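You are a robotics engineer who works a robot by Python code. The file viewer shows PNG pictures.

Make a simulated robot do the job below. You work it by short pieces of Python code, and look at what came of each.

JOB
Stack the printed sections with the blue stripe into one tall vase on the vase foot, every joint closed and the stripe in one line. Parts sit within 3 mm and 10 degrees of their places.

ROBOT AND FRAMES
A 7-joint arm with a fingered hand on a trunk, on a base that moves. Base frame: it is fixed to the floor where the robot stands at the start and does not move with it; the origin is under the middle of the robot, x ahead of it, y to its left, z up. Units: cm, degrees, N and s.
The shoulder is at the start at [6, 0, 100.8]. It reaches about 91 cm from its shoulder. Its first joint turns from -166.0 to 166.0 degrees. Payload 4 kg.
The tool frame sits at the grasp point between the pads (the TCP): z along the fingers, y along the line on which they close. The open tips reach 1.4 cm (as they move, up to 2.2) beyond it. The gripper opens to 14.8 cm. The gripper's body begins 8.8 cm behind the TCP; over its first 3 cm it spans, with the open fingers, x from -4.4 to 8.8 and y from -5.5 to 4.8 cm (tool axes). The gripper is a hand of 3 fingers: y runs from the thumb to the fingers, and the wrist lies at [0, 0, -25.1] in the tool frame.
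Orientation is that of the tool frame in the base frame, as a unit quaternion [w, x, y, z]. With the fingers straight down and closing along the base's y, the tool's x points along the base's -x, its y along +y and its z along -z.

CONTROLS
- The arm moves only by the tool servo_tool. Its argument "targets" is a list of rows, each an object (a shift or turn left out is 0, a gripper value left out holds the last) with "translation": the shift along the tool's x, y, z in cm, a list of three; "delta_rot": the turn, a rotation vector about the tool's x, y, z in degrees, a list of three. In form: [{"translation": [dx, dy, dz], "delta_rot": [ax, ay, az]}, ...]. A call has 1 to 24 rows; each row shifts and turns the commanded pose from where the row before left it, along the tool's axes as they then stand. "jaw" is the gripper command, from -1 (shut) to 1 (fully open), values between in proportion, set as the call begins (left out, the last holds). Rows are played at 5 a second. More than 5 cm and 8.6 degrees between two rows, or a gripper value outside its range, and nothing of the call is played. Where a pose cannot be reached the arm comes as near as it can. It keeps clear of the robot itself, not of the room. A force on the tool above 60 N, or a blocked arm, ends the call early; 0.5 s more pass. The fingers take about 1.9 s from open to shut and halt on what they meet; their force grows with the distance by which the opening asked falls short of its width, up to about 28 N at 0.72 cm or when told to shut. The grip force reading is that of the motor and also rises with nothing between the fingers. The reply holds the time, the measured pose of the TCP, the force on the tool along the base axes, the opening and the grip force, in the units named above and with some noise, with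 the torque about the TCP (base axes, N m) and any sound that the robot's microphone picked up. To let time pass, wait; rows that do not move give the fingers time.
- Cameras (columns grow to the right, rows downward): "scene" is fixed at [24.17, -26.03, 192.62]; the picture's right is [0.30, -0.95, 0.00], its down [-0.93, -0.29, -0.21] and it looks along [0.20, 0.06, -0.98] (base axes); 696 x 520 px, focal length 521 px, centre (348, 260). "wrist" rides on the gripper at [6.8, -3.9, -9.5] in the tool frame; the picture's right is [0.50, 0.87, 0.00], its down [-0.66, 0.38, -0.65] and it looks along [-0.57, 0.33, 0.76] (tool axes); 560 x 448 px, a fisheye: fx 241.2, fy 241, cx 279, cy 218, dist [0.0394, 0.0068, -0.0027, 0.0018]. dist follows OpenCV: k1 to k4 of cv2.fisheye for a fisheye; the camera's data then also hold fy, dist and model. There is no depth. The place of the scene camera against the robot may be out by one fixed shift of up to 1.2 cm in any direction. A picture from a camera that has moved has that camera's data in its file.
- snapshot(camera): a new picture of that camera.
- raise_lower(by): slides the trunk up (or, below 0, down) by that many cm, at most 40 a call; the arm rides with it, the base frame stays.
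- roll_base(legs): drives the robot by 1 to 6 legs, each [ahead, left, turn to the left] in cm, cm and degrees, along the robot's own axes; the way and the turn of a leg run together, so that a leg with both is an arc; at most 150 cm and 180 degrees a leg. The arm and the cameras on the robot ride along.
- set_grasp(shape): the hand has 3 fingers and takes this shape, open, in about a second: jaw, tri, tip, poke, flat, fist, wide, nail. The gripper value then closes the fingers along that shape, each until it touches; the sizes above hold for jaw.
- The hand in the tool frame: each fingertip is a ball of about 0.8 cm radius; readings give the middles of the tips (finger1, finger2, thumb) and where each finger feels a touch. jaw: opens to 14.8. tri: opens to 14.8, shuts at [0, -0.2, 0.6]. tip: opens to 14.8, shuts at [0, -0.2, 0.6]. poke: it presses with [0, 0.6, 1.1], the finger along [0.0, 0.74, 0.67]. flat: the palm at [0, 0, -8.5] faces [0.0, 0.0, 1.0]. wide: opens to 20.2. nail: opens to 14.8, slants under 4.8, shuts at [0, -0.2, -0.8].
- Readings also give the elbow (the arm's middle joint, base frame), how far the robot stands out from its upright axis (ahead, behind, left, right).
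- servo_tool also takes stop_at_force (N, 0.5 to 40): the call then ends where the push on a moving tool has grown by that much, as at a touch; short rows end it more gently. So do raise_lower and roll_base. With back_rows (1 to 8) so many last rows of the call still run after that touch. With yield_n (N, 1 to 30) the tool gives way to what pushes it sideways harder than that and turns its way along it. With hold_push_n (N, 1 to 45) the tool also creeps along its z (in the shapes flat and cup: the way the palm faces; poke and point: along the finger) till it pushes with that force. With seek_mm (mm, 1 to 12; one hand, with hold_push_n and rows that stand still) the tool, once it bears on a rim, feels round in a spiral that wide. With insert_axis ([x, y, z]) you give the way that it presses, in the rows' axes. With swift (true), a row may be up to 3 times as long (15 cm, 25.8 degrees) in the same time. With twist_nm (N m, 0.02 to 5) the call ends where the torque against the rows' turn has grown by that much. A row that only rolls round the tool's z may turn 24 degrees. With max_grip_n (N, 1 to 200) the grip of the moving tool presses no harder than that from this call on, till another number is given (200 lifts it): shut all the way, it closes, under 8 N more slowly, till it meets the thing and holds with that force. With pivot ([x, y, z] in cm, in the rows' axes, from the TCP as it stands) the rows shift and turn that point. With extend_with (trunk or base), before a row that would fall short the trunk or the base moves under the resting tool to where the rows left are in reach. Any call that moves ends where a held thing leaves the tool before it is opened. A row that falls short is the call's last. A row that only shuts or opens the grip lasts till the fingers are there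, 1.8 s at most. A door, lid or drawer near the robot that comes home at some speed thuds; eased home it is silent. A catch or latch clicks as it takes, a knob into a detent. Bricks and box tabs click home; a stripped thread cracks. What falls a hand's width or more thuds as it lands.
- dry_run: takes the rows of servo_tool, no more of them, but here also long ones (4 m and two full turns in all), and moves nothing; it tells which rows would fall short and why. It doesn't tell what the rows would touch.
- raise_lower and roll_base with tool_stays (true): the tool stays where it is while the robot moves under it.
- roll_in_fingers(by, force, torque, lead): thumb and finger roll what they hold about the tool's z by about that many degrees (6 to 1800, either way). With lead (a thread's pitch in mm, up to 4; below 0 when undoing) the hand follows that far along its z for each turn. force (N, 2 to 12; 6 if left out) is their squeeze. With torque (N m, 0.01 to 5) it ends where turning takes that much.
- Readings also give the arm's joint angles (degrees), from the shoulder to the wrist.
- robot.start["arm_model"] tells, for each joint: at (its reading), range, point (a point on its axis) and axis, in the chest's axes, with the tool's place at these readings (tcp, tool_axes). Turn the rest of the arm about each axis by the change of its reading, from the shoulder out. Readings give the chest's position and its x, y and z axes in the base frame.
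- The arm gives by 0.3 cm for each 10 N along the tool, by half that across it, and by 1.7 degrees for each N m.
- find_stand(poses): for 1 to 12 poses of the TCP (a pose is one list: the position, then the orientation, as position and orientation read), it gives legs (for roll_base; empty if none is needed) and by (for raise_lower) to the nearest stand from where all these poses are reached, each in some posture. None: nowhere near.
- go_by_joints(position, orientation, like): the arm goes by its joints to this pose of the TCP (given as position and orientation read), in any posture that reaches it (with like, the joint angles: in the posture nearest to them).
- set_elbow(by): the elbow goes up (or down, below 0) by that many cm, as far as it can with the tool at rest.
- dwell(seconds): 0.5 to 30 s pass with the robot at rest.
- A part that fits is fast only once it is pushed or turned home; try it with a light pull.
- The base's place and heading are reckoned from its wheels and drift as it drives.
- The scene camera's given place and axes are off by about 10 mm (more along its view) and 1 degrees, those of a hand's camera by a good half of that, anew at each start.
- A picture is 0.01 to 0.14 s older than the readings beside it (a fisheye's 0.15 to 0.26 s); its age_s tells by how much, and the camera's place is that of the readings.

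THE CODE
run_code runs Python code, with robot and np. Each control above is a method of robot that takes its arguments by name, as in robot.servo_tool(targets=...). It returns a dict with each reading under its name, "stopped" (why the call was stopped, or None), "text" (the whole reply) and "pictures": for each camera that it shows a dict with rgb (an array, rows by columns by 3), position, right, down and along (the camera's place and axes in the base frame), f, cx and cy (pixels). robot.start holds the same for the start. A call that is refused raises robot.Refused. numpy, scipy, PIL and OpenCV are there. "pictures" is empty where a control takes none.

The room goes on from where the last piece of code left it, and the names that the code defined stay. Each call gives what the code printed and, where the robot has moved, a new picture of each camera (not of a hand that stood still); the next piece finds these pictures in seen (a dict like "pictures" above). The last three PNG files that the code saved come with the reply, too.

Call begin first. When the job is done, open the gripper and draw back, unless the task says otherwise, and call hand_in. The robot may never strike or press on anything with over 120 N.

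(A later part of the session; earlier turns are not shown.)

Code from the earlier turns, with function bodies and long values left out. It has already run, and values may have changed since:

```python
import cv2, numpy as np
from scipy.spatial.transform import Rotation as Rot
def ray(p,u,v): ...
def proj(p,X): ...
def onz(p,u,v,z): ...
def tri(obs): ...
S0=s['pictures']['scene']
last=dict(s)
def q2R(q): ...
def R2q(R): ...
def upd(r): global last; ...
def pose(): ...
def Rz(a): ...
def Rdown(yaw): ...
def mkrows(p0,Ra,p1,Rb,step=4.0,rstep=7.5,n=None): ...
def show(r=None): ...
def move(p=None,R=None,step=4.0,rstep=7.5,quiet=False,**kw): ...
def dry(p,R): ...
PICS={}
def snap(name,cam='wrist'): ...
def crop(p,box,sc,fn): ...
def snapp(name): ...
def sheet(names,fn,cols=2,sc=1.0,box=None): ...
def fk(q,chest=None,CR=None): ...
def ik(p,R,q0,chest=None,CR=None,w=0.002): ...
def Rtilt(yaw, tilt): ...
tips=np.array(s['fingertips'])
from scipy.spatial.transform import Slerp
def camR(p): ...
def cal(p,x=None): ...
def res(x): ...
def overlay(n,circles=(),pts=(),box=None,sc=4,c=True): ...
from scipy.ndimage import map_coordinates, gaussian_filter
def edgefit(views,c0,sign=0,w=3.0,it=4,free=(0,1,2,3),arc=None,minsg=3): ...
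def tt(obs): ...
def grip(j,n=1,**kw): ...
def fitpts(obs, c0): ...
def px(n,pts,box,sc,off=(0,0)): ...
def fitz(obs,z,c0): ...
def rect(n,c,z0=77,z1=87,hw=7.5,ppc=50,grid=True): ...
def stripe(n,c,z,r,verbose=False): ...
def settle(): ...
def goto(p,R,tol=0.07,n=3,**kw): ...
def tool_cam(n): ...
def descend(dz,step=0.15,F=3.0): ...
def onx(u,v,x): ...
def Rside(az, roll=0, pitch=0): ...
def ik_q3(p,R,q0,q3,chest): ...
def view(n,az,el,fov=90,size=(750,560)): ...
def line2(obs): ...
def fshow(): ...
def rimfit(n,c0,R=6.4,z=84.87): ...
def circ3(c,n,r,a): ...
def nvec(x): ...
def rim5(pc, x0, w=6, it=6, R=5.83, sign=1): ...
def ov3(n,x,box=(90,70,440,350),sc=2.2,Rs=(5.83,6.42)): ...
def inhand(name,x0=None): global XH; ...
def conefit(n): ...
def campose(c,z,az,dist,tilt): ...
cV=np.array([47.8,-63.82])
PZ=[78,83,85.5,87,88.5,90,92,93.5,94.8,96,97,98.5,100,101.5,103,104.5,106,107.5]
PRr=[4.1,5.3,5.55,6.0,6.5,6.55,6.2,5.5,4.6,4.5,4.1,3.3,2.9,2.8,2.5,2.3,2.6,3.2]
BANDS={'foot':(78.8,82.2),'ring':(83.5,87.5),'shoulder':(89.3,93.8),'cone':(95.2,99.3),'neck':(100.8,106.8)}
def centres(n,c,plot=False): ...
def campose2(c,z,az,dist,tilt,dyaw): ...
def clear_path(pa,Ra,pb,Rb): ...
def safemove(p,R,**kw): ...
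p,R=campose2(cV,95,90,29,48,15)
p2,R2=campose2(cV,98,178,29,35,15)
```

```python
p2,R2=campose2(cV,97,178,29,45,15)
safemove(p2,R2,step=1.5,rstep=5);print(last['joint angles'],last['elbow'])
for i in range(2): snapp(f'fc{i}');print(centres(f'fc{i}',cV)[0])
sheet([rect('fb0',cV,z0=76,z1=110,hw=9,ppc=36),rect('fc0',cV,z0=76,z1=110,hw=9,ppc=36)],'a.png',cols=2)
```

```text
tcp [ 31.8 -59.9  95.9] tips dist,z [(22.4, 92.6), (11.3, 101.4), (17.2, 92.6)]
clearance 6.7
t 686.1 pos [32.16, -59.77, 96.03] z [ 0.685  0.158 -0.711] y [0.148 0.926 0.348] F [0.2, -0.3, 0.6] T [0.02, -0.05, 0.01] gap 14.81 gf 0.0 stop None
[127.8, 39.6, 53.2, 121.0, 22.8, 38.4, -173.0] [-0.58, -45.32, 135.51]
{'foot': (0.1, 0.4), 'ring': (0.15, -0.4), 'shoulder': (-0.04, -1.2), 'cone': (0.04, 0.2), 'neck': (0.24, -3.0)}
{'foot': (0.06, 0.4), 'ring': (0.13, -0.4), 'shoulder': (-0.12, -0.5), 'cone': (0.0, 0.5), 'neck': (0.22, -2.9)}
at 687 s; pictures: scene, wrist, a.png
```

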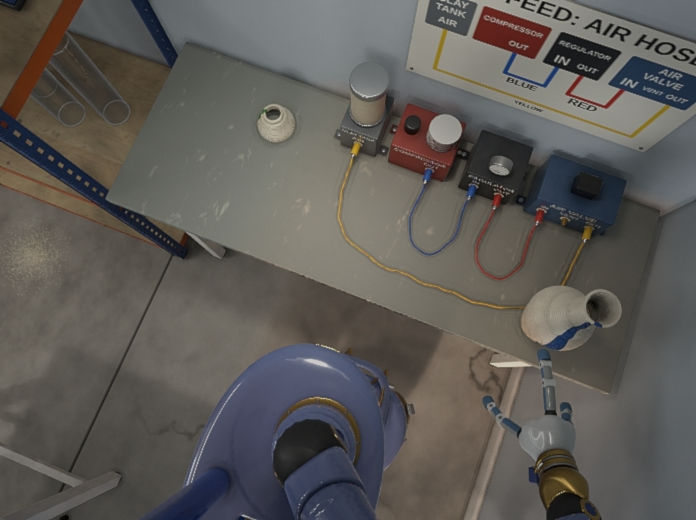

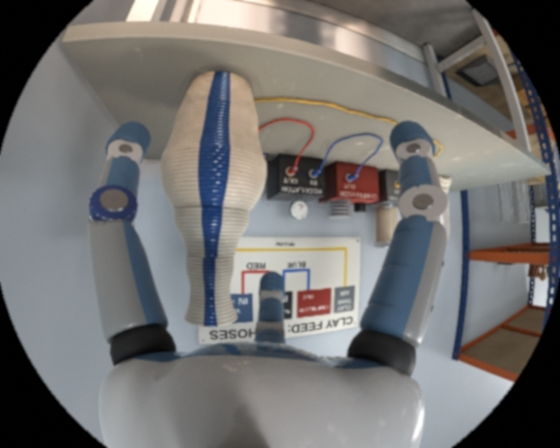

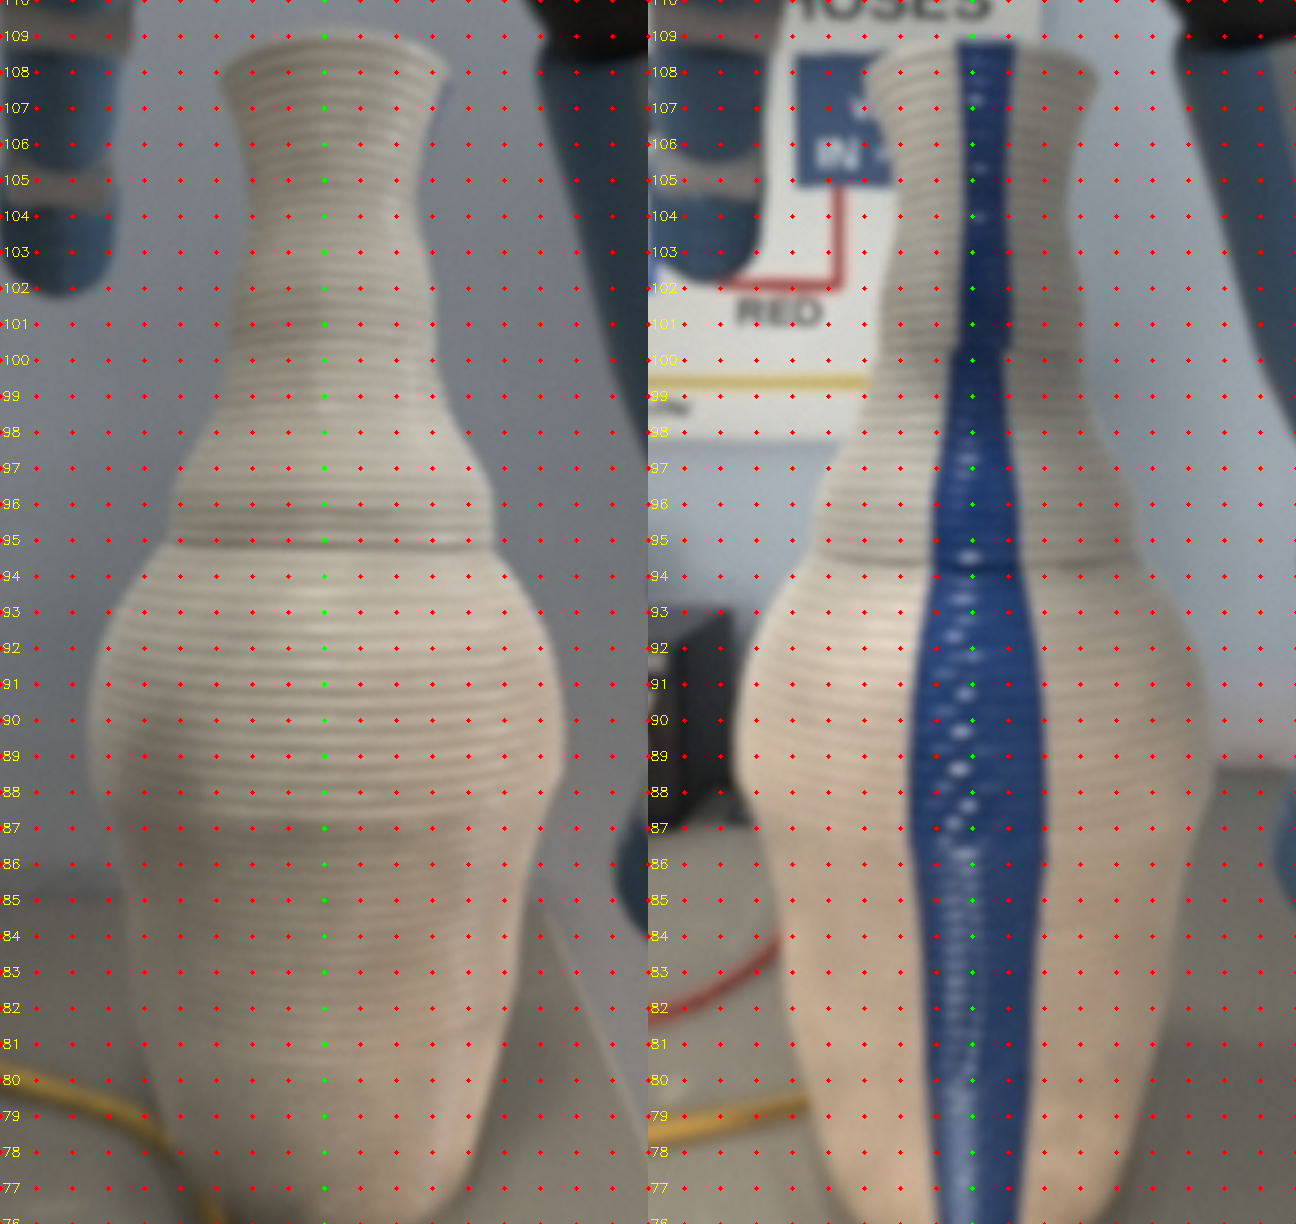

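```python
safemove([30,-60,102],Rdown(-30),step=1.5,rstep=5)
safemove([30,-58,114],Rdown(-60),step=2,rstep=6);print(last['joint angles'],last['elbow'])
safemove([42,-55,116],Rdown(-90),step=2,rstep=6)
goto([47.66,-63.93,114],Rdown(-120),step=1.5);print(last['joint angles'],last['elbow'])
snapp('re0')
print(edgefit(['re0'],[47.7,-63.95,107.55,3.28],sign=0,arc=(90,180),w=3,free=(0,1)),edgefit(['re0'],[47.8,-63.85,90.3,6.45],sign=-1,arc=(0,70),w=3,free=(0,1)))
```

```text
clearance 6.3
t 689.6 pos [29.89, -60.09, 101.9] z [ 0.001 -0.002 -1.   ] y [ 0.5    0.866 -0.001] F [0.8, -0.2, 1.0] T [-0.01, 0.06, 0.0] gap 14.81 gf 0.0 stop None
clearance 6.0
t 691.4 pos [29.88, -58.05, 113.77] z [ 0.001  0.006 -1.   ] y [0.864 0.504 0.004] F [0.3, 0.0, -0.3] T [-0.01, 0.0, -0.02] gap 14.81 gf 0.1 stop None
[93.7, 4.6, 35.3, 102.2, -2.5, 74.1, -88.2] [12.86, -31.18, 144.25]
clearance 6.2
t 693.3 pos [42.13, -54.96, 116.12] z [ 0.001 -0.001 -1.   ] y [ 1.    -0.003  0.001] F [0.9, 1.1, -0.2] T [0.05, -0.02, -0.02] gap 14.81 gf 0.1 stop None
t 696.6 pos [47.72, -64.03, 114.03] z [-0.002 -0.001 -1.   ] y [ 0.867 -0.498 -0.001] F [-0.6, -0.1, 0.1] T [0.02, 0.01, 0.02] gap 14.81 gf 0.0 stop None
[63.7, 34.5, 31.0, 62.2, -17.1, 87.5, -6.8] [22.09, -43.6, 136.99]
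(array([ 47.6 , -63.77, 107.55,   3.28]), 0.25, 59) (array([ 47.73, -63.67,  90.3 ,   6.45]), 0.01, 47)
at 697 s; pictures: scene, wrist
```

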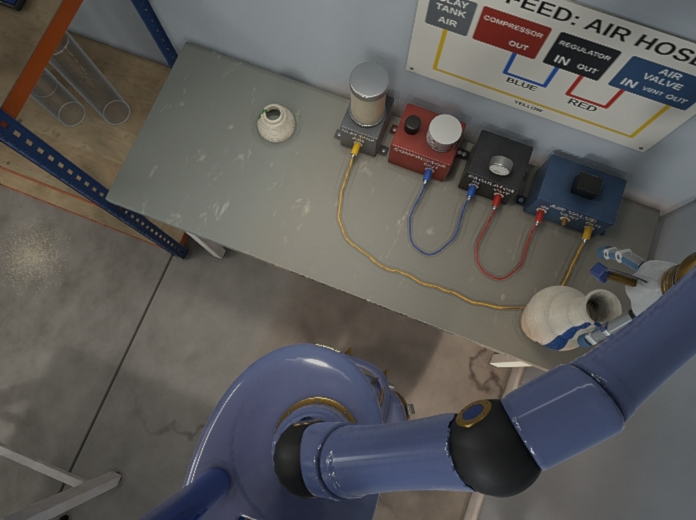

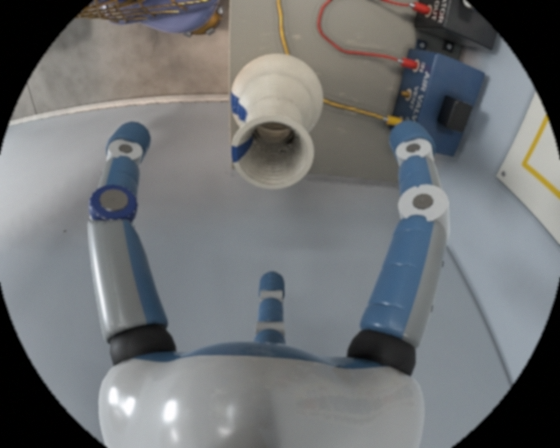

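```python
RP=Rdown(-120)
grip(0.4,2)
tp=np.array([47.62,-63.85])
r=move([*tp,105.4],RP,step=0.6,stop_at_force=3)
goto([*tp,105.35],RP,tol=0.05)
def rel(name,k=3):
    o=[]
    for i in range(k):
        snapp(f'{name}{i}');n=f'{name}{i}'
        zt=107.6+REFDZ
        a=edgefit([n],[47.62,-63.85,zt,3.2],sign=0,arc=(95,180),w=4,free=(0,1))[0]
        b=edgefit([n],[47.8,-63.8,90.3,6.45],sign=-1,arc=(0,70),w=3,free=(0,1))[0]
        o.append(np.r_[a[:2],b[:2],a[:2]-b[:2]])
    o=np.array(o);print(name,'neck',o[:,:2].mean(0).round(2),'shoulder',o[:,2:4].mean(0).round(2),'rel',o[:,4:].mean(0).round(2),'+-',o[:,4:].std(0).round(2),'tcp',last['position'])
    return o.mean(0)
REFDZ=0
ra=rel('ra')
grip(-1,2,max_grip_n=7);fshow()
rb=rel('rb')
sheet([overlay(n,[(r_[0],r_[1],107.6,3.2),(r_[2],r_[3],90.3,6.45)],box=(180,40,370,290),sc=4) for n,r_ in(('ra0',ra),('rb0',rb))],'a.png')
```

```text
t 702.9 pos [47.55, -63.64, 105.27] z [ 0.  0. -1.] y [ 0.866 -0.5    0.   ] F [-0.3, -0.4, 0.8] T [-0.01, 0.01, -0.01] gap 10.31 gf 0.1 stop None
t 706.5 pos [47.62, -63.68, 105.24] z [ 0.  0. -1.] y [ 0.866 -0.5    0.   ] F [-0.7, -0.3, -0.1] T [0.01, -0.03, 0.0] gap 10.31 gf 0.1 stop None
ra neck [ 47.5  -63.54] shoulder [ 47.78 -63.77] rel [-0.28  0.23] +- [0.01 0.  ] tcp [47.62, -63.7, 105.24]
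gap 4.65 gf 6.6 r [3.07 2.99 3.04] z [0.57 0.64 0.64] F [-0.02, 0.35, -0.04] T [-0.01, -0.02, -0.01]
  touch [[2.09, 1.19, 0.56], [-2.18, 1.2, 0.58], [-0.09, -2.58, 0.52]]
  world [[49.62, -62.5, 104.71], [47.5, -66.21, 104.69], [45.27, -62.51, 104.75]]
rb neck [ 47.59 -63.95] shoulder [ 47.77 -63.76] rel [-0.18 -0.19] +- [0. 0.] tcp [47.55, -63.72, 105.27]
at 713 s; pictures: scene, wrist, a.png
```

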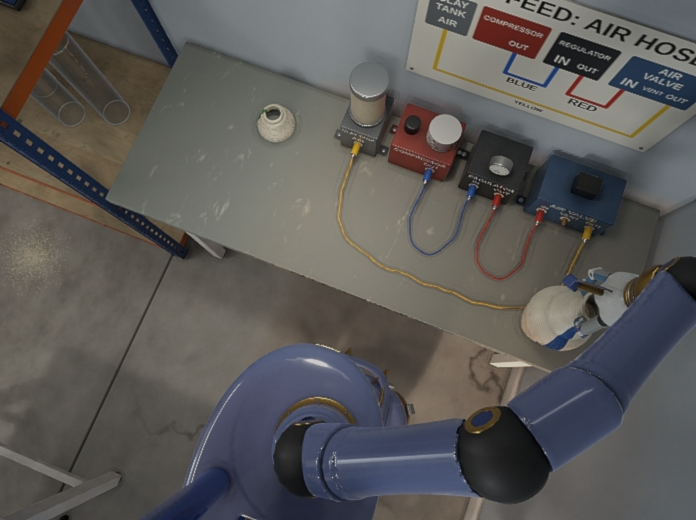

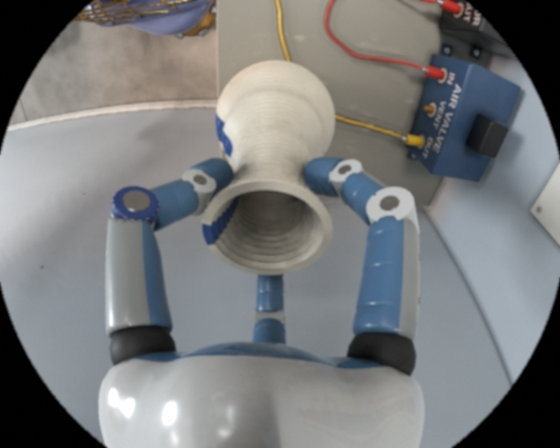

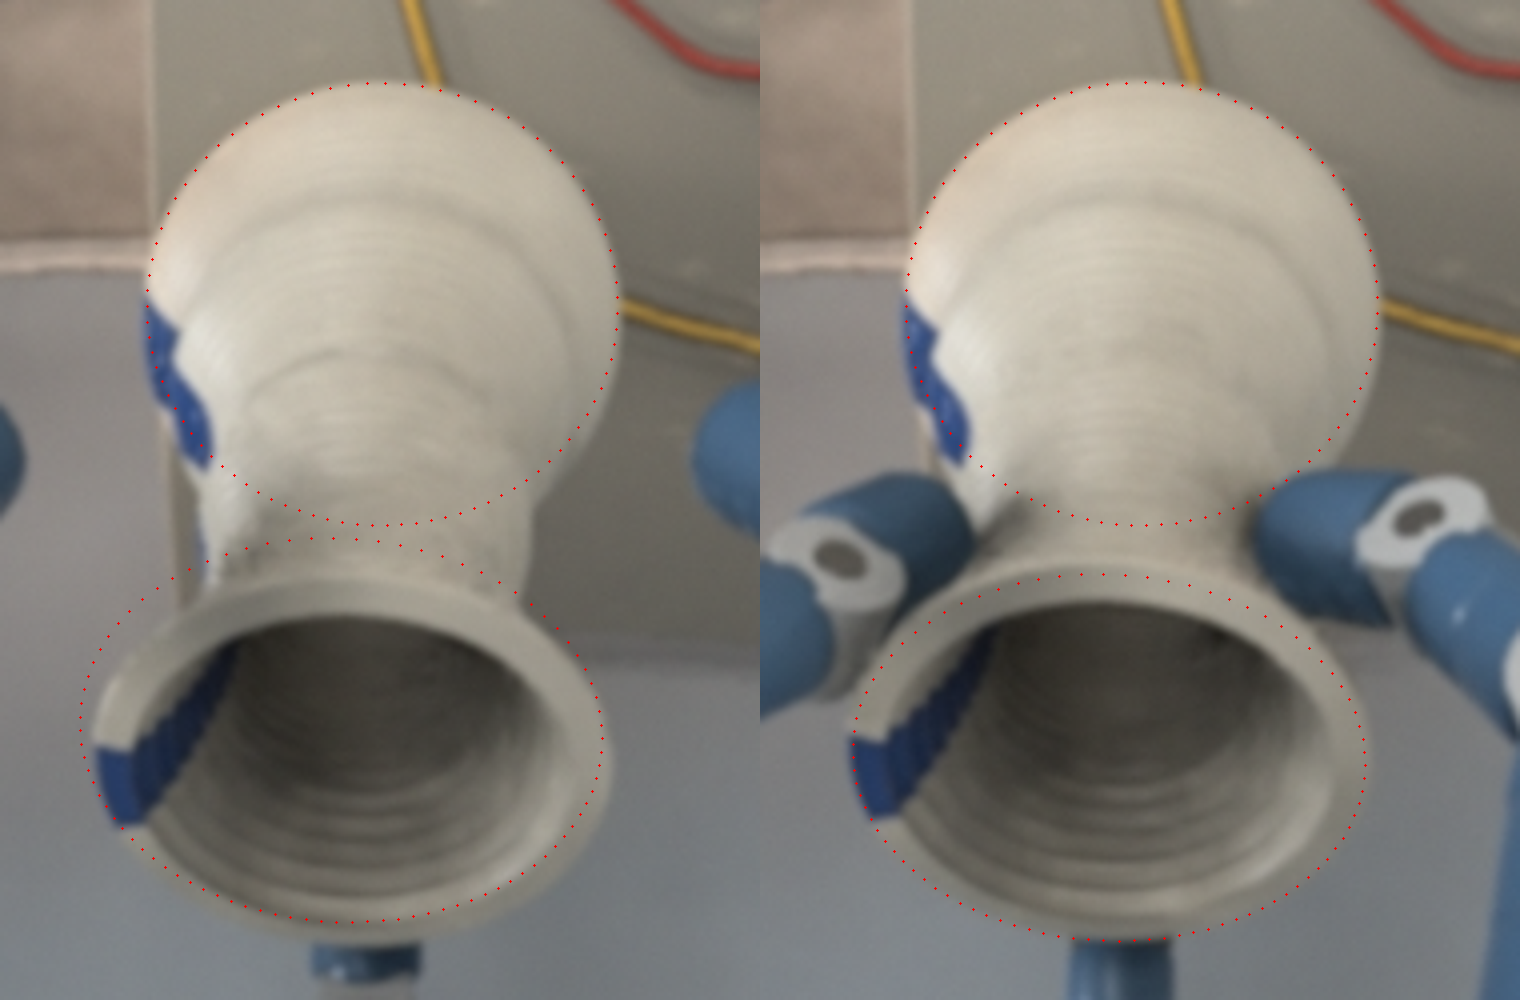

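```python
def relfit(n,dz=0):
    a=edgefit([n],[47.62,-63.85,107.65+dz,2.6],sign=1,arc=(0,75),w=7,it=6,free=(0,1),minsg=6)
    b=edgefit([n],[47.8,-63.8,90.3,6.45],sign=-1,arc=(0,70),w=3,free=(0,1))[0]
    return a[0][:2],b[:2],(a[0][:2]-b[:2]).round(2),a[1:]
for n in ('ra0','ra1','rb0','rb1'): print(n,relfit(n))
def nudge(d,n=3,F=3):
    p0,Ra=pose()
    r=upd(robot.servo_tool(targets=[{'translation':[float(v) for v in Ra.T@np.array(d)/n],'delta_rot':[0,0,0]}]*n,stop_at_force=F))
    st=r['stopped'];r=upd(robot.dwell(seconds=1.0));print('nudge',d,st,r['position'],r['mean force'],r['torque'])
nudge([0,0,0.2]);snapp('rc0');print(relfit('rc0',last['position'][2]-105.27))
nudge([0.25,0.02,0]);snapp('rc1');print(relfit('rc1',last['position'][2]-105.27))
nudge([0.25,0,0]);snapp('rc2');print(relfit('rc2',last['position'][2]-105.27))
sheet(['rb0','rc0','rc1','rc2'],'a.png',sc=4.4,box=(190,50,360,200))
```

```text
ra0 (array([ 47.65, -63.85]), array([ 47.77, -63.77]), array([-0.12, -0.08]), (0.22, 41))
ra1 (array([ 47.65, -63.85]), array([ 47.78, -63.77]), array([-0.13, -0.08]), (0.25, 41))
rb0 (array([ 47.63, -63.65]), array([ 47.77, -63.76]), array([-0.14,  0.11]), (0.27, 41))
rb1 (array([ 47.62, -63.65]), array([ 47.77, -63.75]), array([-0.15,  0.1 ]), (0.25, 40))
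nudge [0, 0, 0.2] None [47.69, -63.72, 105.37] [-0.01, -0.07, -1.27] [-0.01, -0.04, 0.01]
(array([ 47.64, -63.58]), array([ 47.78, -63.75]), array([-0.14,  0.17]), (0.22, 40))
nudge [0.25, 0.02, 0] None [47.83, -63.62, 105.51] [-0.37, -0.3, -0.87] [-0.01, 0.03, -0.03]
(array([ 47.86, -63.58]), array([ 47.75, -63.77]), array([0.11, 0.19]), (0.21, 42))
nudge [0.25, 0, 0] None [48.16, -63.68, 105.33] [-0.56, -0.1, -0.78] [0.03, 0.04, 0.01]
(array([ 48.02, -63.46]), array([ 47.71, -63.58]), array([0.31, 0.12]), (0.24, 42))
at 721 s; pictures: scene, wrist, a.png
```

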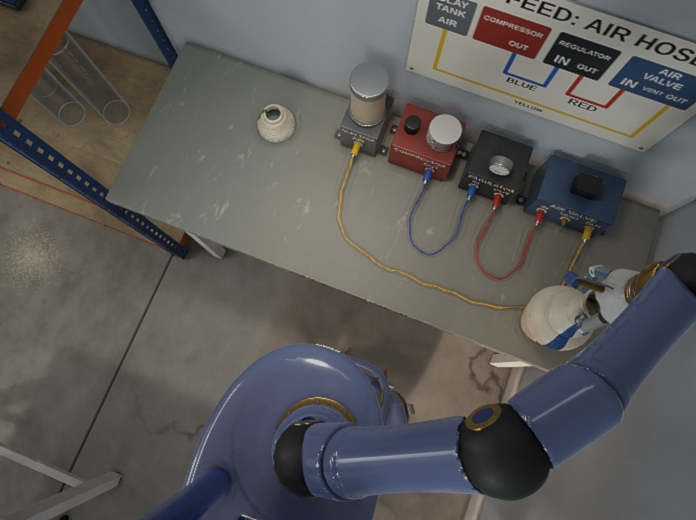

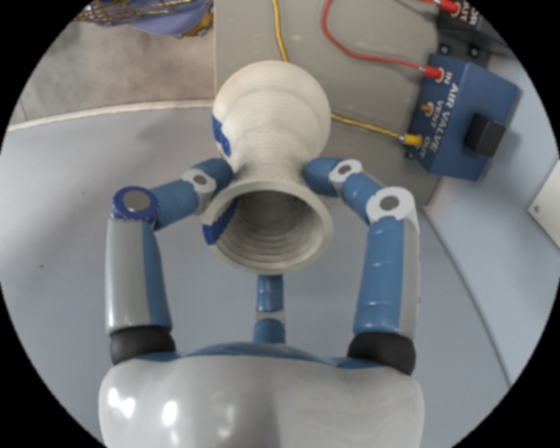

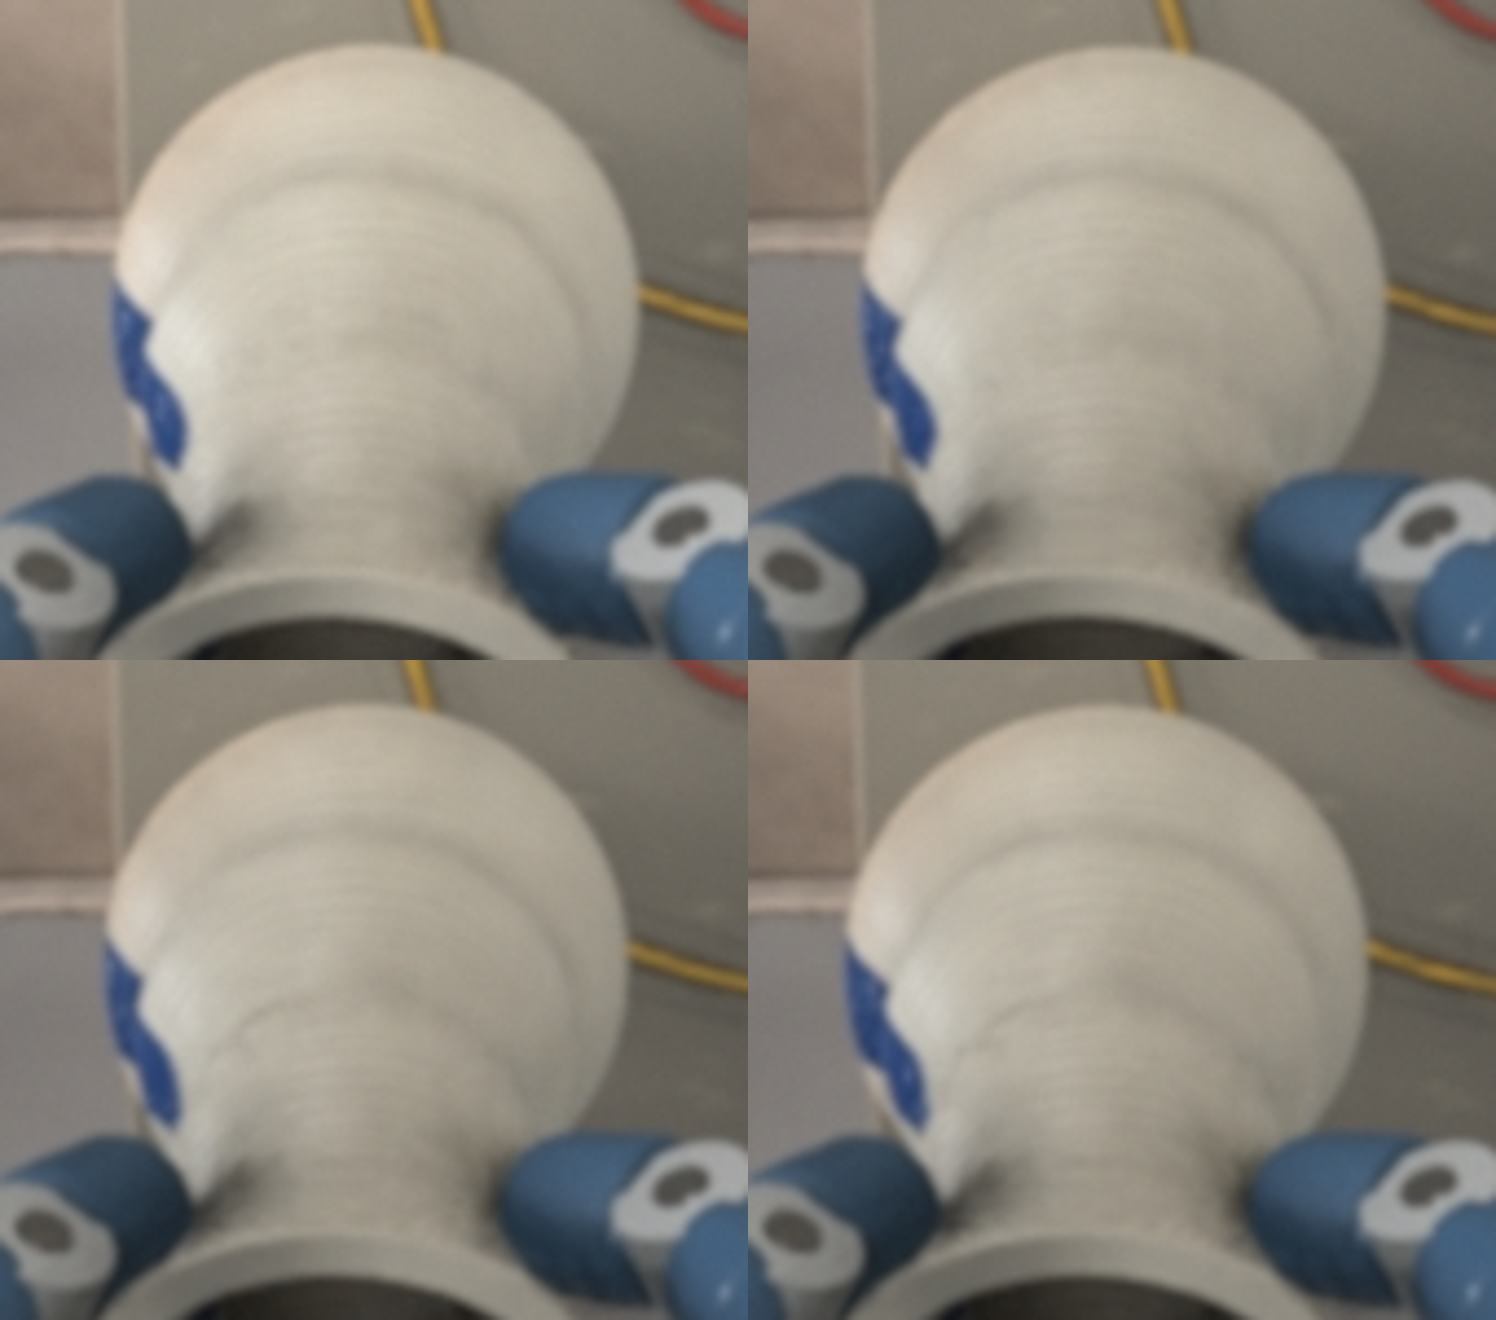

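```python
nudge([-0.22,-0.02,0]);snapp('rc3');a=relfit('rc3',last['position'][2]-105.27);print(a)
e=np.array([0.08,0.10])-a[2]
if np.abs(e).max()>0.08:
    nudge([float(e[0]),float(e[1]),0]);snapp('rc4');print(relfit('rc4',last['position'][2]-105.27))
r=descend(0.45,step=0.07,F=3.5);snapp('rc5');print(relfit('rc5'))
grip(0.45,3);r=settle();print(r['mean force'],r.get('touch'));snapp('rc6');print(relfit('rc6'))
sheet(['ra0','rc6'],'a.png',sc=4,box=(180,40,370,290))
```

```text
nudge [-0.22, -0.02, 0] None [47.99, -63.67, 105.5] [-0.32, 0.23, -0.79] [-0.02, -0.03, -0.01]
(array([ 47.93, -63.54]), array([ 47.76, -63.73]), array([0.17, 0.19]), (0.25, 40))
nudge [-0.09000000000000001, -0.09, 0] None [47.92, -63.83, 105.5] [-0.17, -0.03, -1.05] [-0.02, 0.02, -0.01]
(array([ 47.83, -63.63]), array([ 47.76, -63.7 ]), array([0.07, 0.07]), (0.22, 44))
stopped in row 7: the force on the tool changed by as much as was asked; the commanded pose now lies on the row's line, as far along as the tool got [] | pos [47.8, -63.84, 105.19] F [0.24, -0.32, 2.01] T [0.0, 0.02, 0.0] gap 4.75 [[2.12, 1.22, 0.47], [-2.2, 1.2, 0.48], [0.02, -2.53, 0.45]]
(array([ 47.75, -63.71]), array([ 47.74, -63.81]), array([0.01, 0.1 ]), (0.23, 42))
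[-0.13, -0.3, 0.32] None
(array([ 47.76, -63.72]), array([ 47.73, -63.82]), array([0.03, 0.1 ]), (0.25, 41))
at 733 s; pictures: scene, wrist, a.png
```

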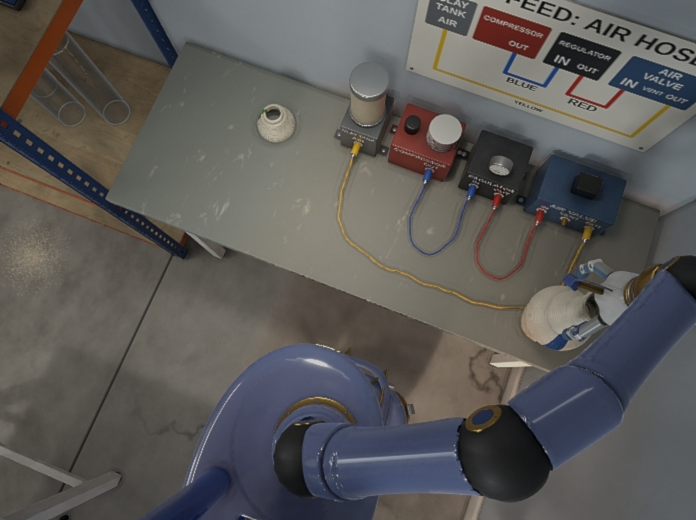

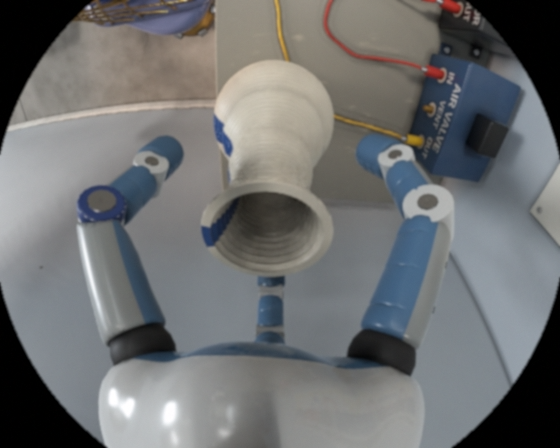

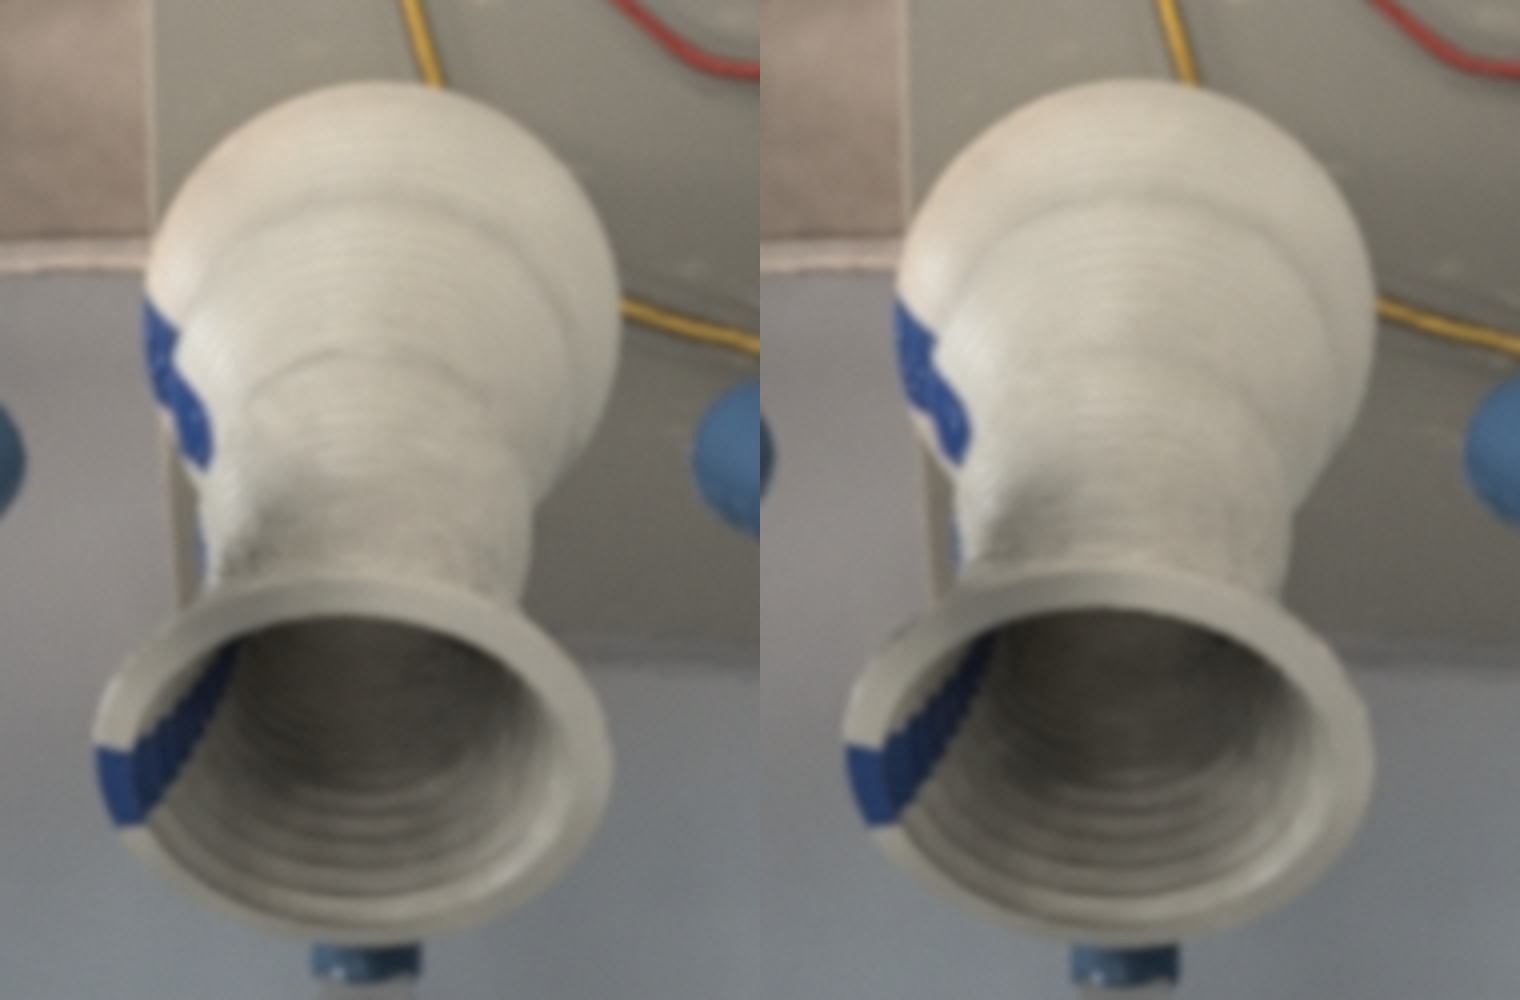

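```python
p0,Ra=pose()
move([p0[0],p0[1],114],Ra,step=0.6,stop_at_force=3)
grip(1,1)
safemove([48,-50,116],Rdown(-110),step=2)
safemove([49,-42,108],Rdown(-105),step=2)
p,R=campose2(cV,95,90,29,48,15)
safemove(p+[0,4,5],R,step=2,rstep=6);safemove(p,R,step=1.5,rstep=5)
for i in range(2): snapp(f'fd{i}');print(centres(f'fd{i}',cV)[0])
safemove([46,-43,104],Rdown(-90),step=2,rstep=6)
safemove([35,-47,104],Rdown(-50),step=2,rstep=6)
safemove([30,-60,102],Rdown(-30),step=2,rstep=6)
p2,R2=campose2(cV,97,176,29,42,13)
safemove(p2,R2,step=1.5,rstep=5);print(last['joint angles'],last['elbow'])
for i in range(2): snapp(f'fe{i}');print(centres(f'fe{i}',cV)[0])
for k,z in (('foot',81),('ring',85.5),('shoulder',91.5),('cone',97),('neck',101.5),('neck',106)):
    pc=cal(PICS['fe0']);a=np.arange(140,220,0.25);r=np.interp(z,PZ,PRr)*0.98
    uv=proj(pc,np.stack([cV[0]+r*np.cos(np.radians(a)),cV[1]+r*np.sin(np.radians(a)),z+0*a],1))
    red=map_coordinates(PICS['fe0']['rgb'][...,0].astype(float),[uv[:,1],uv[:,0]],order=1)
    m=red<(red.min()+np.median(red))/2;print(k,z,'stripe middle',(a[m].min()+a[m].max())/2,'width',a[m].max()-a[m].min())
sheet([rect('fd0',cV,z0=76,z1=110,hw=9,ppc=36),rect('fe0',cV,z0=76,z1=110,hw=9,ppc=36)],'a.png',cols=2)
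```

```text
t 736.5 pos [47.85, -63.87, 114.01] z [ 0.  0. -1.] y [ 0.866 -0.5    0.   ] F [-0.5, 0.0, -0.7] T [0.03, 0.02, 0.0] gap 10.62 gf 0.0 stop None
clearance 5.4
t 739.6 pos [48.15, -50.19, 116.19] z [-0.    -0.003 -1.   ] y [ 0.938 -0.345  0.   ] F [-0.6, -0.7, 0.7] T [0.02, -0.01, 0.01] gap 14.78 gf 0.1 stop None
clearance 6.5
t 741.1 pos [48.83, -41.59, 107.65] z [ 0.008  0.003 -1.   ] y [ 0.965 -0.261  0.006] F [0.3, 0.3, -0.3] T [0.0, 0.0, 0.01] gap 14.78 gf 0.1 stop None
tcp [ 51.2 -47.8  94.6] tips dist,z [(22.2, 91.2), (11.5, 100.4), (17.0, 91.2)]
clearance 10.1
t 743.4 pos [51.19, -43.91, 99.77] z [ 0.187 -0.714 -0.675] y [ 0.924 -0.105  0.367] F [0.3, -0.9, 0.5] T [0.03, 0.02, 0.03] gap 14.78 gf 0.0 stop None
clearance 7.1
t 744.9 pos [51.23, -47.81, 94.79] z [ 0.194 -0.72  -0.666] y [ 0.925 -0.092  0.369] F [-0.1, -0.9, -0.5] T [0.0, 0.01, 0.03] gap 14.78 gf 0.1 stop None
{'foot': (0.02, -0.7), 'ring': (0.05, 3.5), 'shoulder': (0.1, -0.3), 'cone': (0.04, -0.2), 'neck': (0.16, -0.4)}
{'foot': (0.03, -0.4), 'ring': (0.05, 3.4), 'shoulder': (0.11, -0.3), 'cone': (0.05, -0.1), 'neck': (0.17, -0.7)}
clearance 7.2
t 748.2 pos [46.0, -43.05, 103.96] z [ 0.006  0.006 -1.   ] y [ 1.    -0.     0.006] F [-0.5, 0.4, -0.4] T [0.0, 0.05, 0.02] gap 14.78 gf 0.1 stop None
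clearance 9.9
t 750.2 pos [34.86, -46.88, 104.2] z [-0.005 -0.002 -1.   ] y [ 0.765  0.643 -0.005] F [-0.6, -0.3, -0.2] T [-0.01, -0.05, 0.0] gap 14.78 gf 0.1 stop None
clearance 6.5
t 752.2 pos [29.92, -60.03, 101.84] z [ 0.002  0.006 -1.   ] y [0.504 0.864 0.006] F [-0.1, 0.1, 0.6] T [0.01, -0.01, 0.01] gap 14.78 gf 0.0 stop None
tcp [ 32.  -59.8  95.2] tips dist,z [(22.2, 92.0), (10.7, 100.3), (17.7, 92.1)]
clearance 6.1
t 754.5 pos [32.21, -59.8, 95.37] z [ 0.662  0.097 -0.743] y [0.231 0.917 0.325] F [-0.8, 0.4, -0.4] T [0.0, -0.03, -0.02] gap 14.78 gf 0.0 stop None
[133.5, 44.2, 62.5, 123.8, 7.2, 30.8, -155.4] [-3.68, -45.19, 134.3]
{'foot': (-0.01, 0.6), 'ring': (0.05, 0.1), 'shoulder': (-0.13, -0.3), 'cone': (-0.15, 1.8), 'neck': (-0.03, -1.2)}
{'foot': (-0.01, 0.2), 'ring': (0.05, 0.5), 'shoulder': (-0.12, 0.0), 'cone': (-0.14, 1.2), 'neck': (-0.02, -1.3)}
foot 81 stripe middle 178.5 width 25.0
ring 85.5 stripe middle 178.0 width 26.0
shoulder 91.5 stripe middle 177.5 width 27.0
cone 97 stripe middle 176.75 width 25.5
neck 101.5 stripe middle 179.125 width 26.25
neck 106 stripe middle 179.875 width 24.75
at 755 s; pictures: scene, wrist, a.png
```

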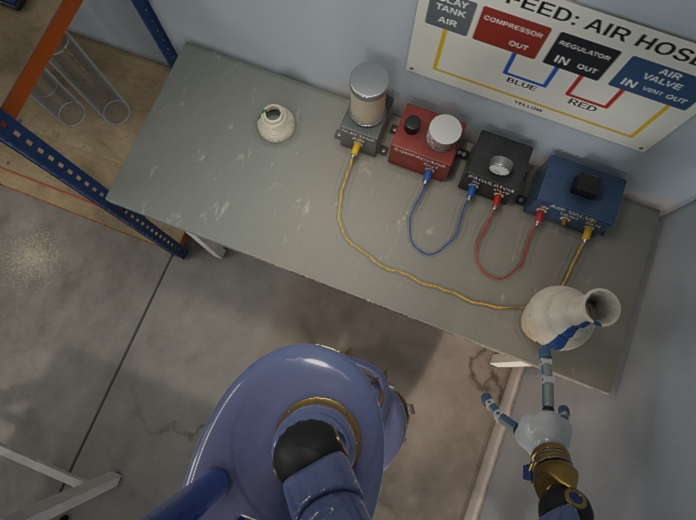

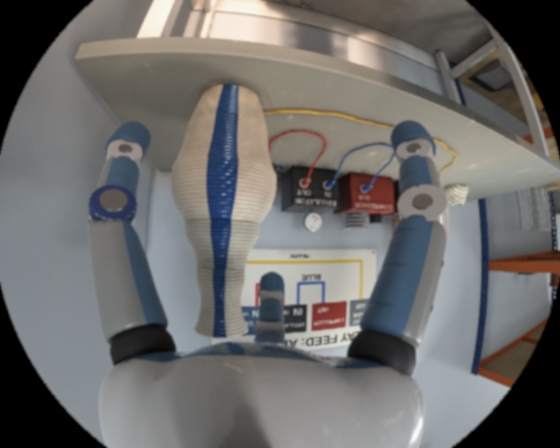

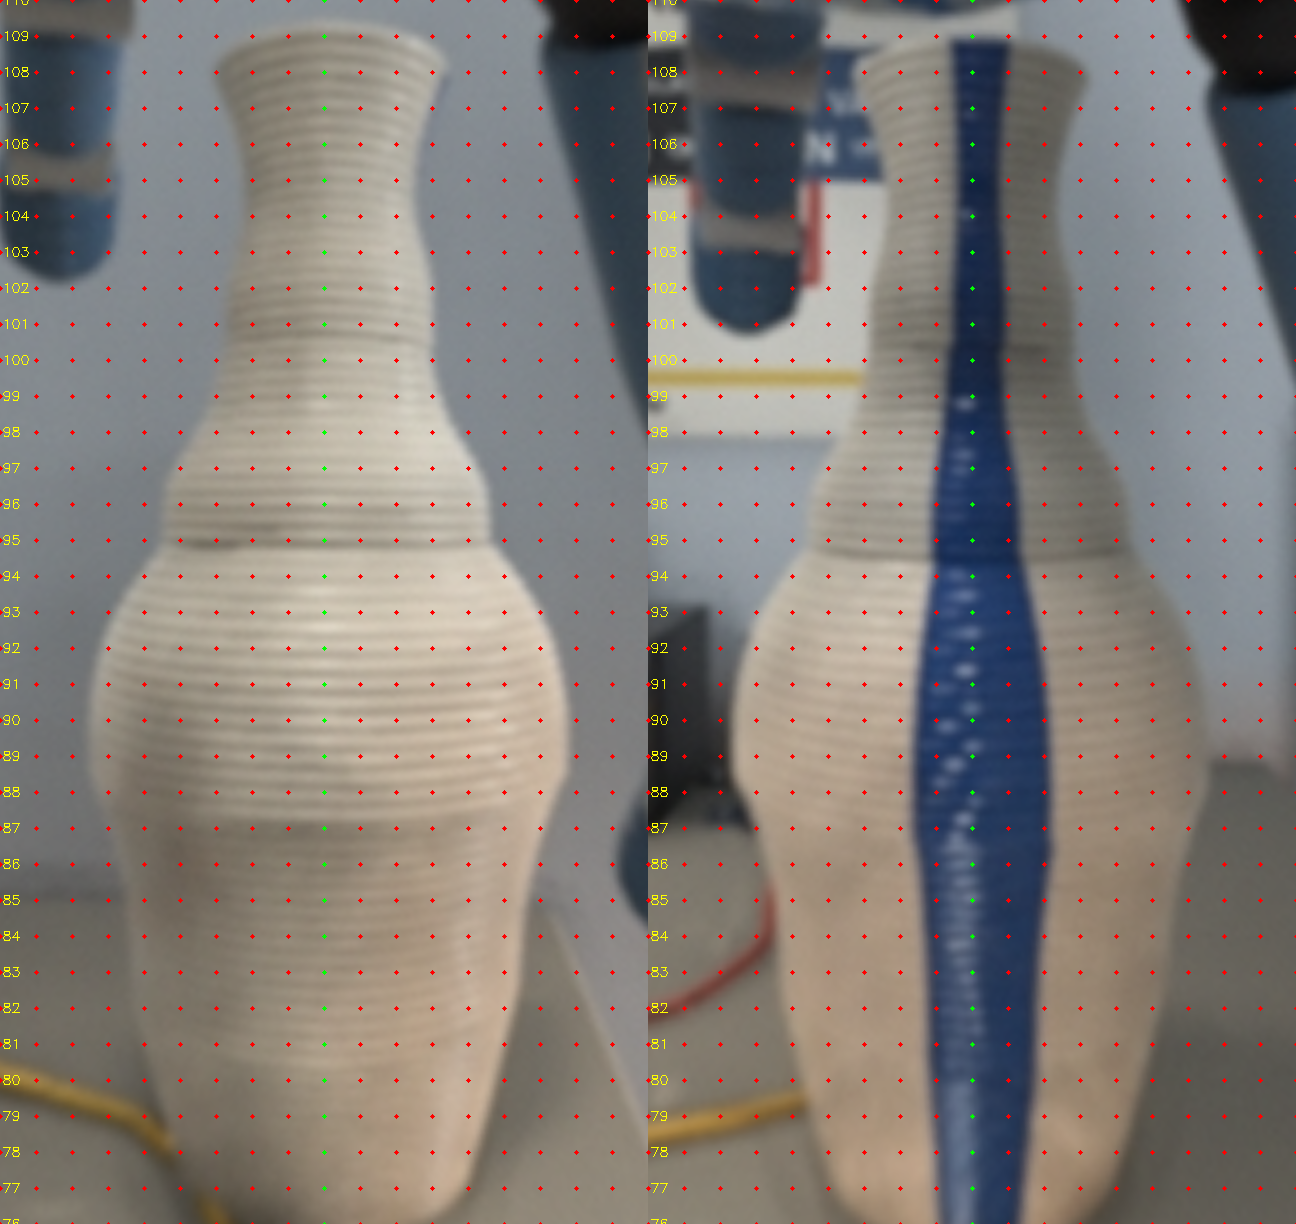

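```python
safemove([28,-58,104],Rdown(-35),step=1.5,rstep=5)
safemove([27,-42,108],Rdown(-50),step=2,rstep=5)
upd(robot.dwell(seconds=3));print(last['finger_gap'],last['position'])
Sf=robot.snapshot(camera='scene')['pictures']['scene']
sheet([S0['rgb'],Sf['rgb']],'a.png',cols=1,sc=2,box=(100,40,680,400))
```

```text
clearance 6.3
t 758.0 pos [27.74, -58.19, 104.05] z [-0.001 -0.002 -1.   ] y [ 0.572  0.82  -0.002] F [0.4, 0.7, 0.2] T [-0.03, 0.0, -0.04] gap 14.78 gf 0.2 stop None
clearance 9.2
t 760.2 pos [27.12, -41.96, 107.91] z [ 0.001  0.002 -1.   ] y [0.765 0.644 0.002] F [-0.4, 0.1, 0.5] T [-0.04, -0.01, -0.02] gap 14.78 gf 0.2 stop None
14.78 [27.12, -41.94, 107.88]
at 763 s; pictures: scene, wrist, a.png
```

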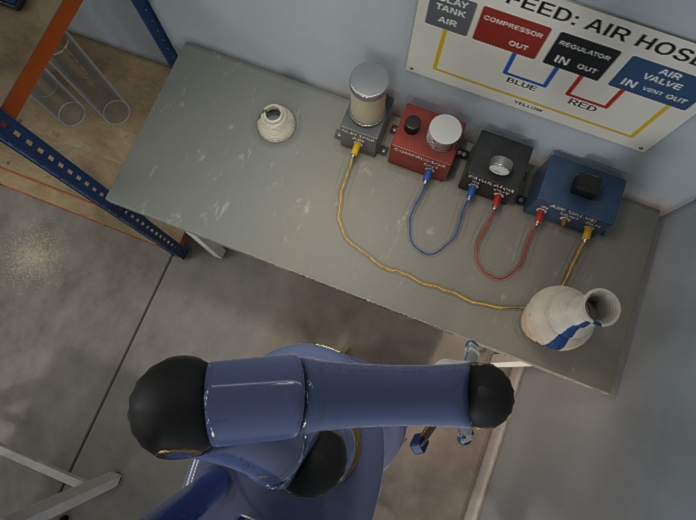

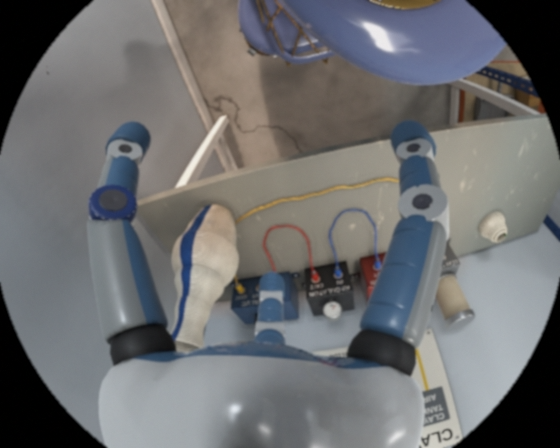

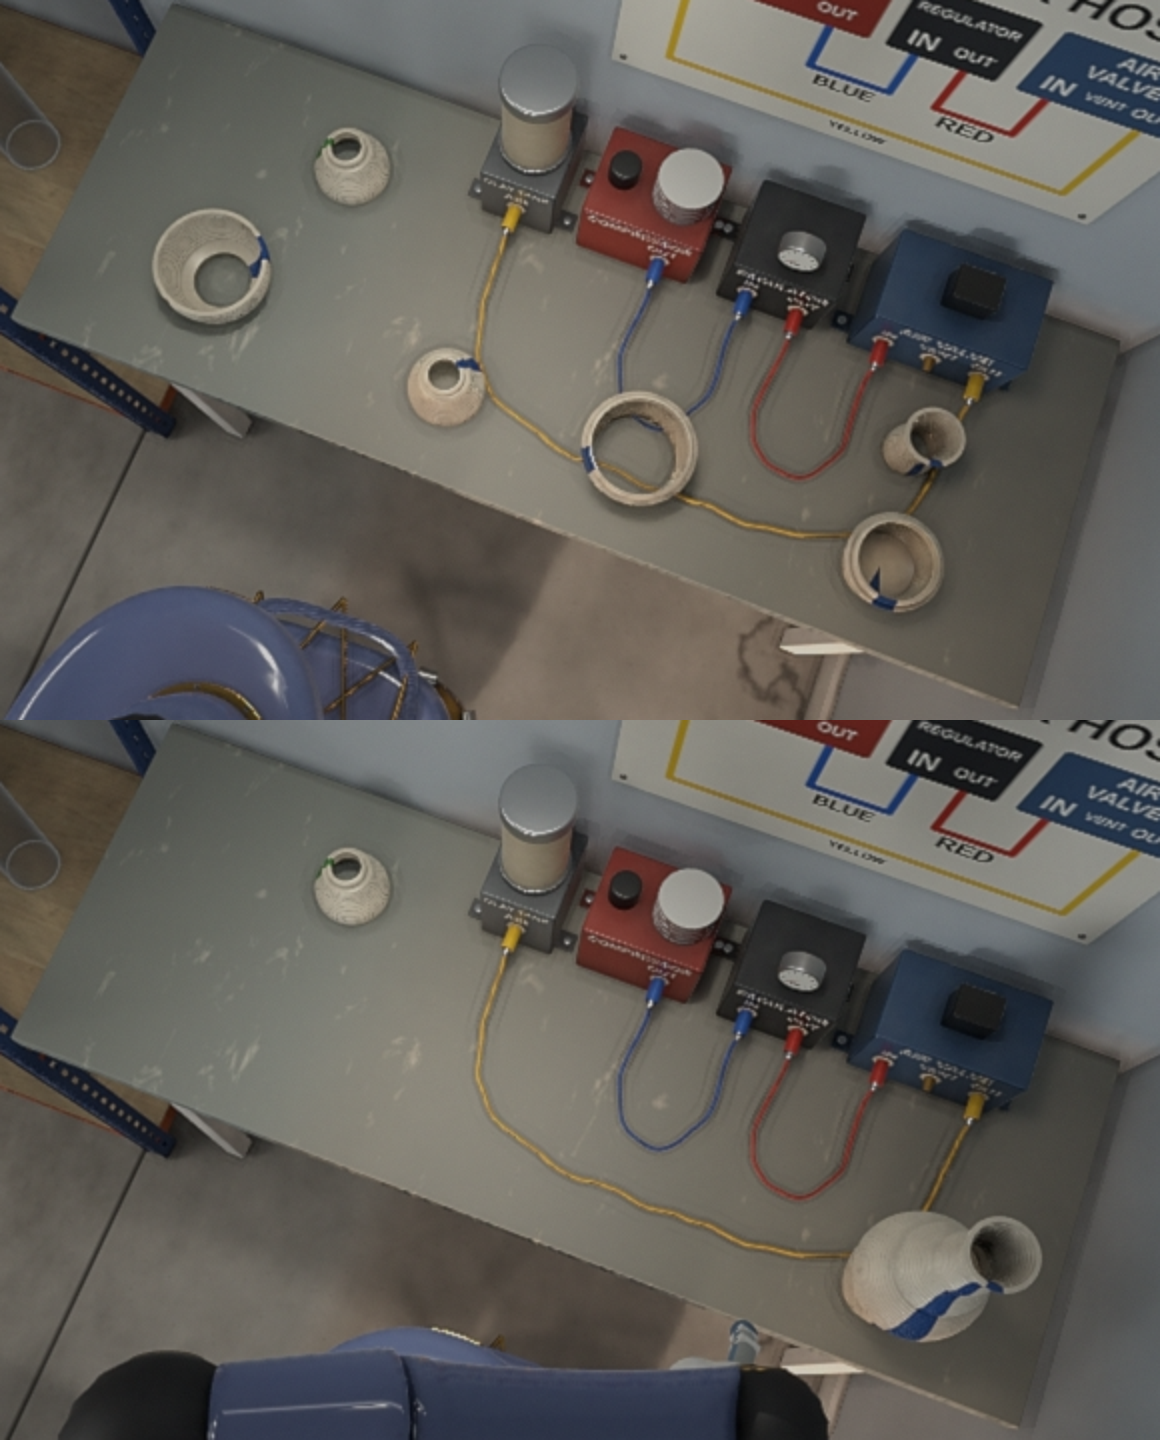

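Request:
hand_in()

```text
Handed in.
```

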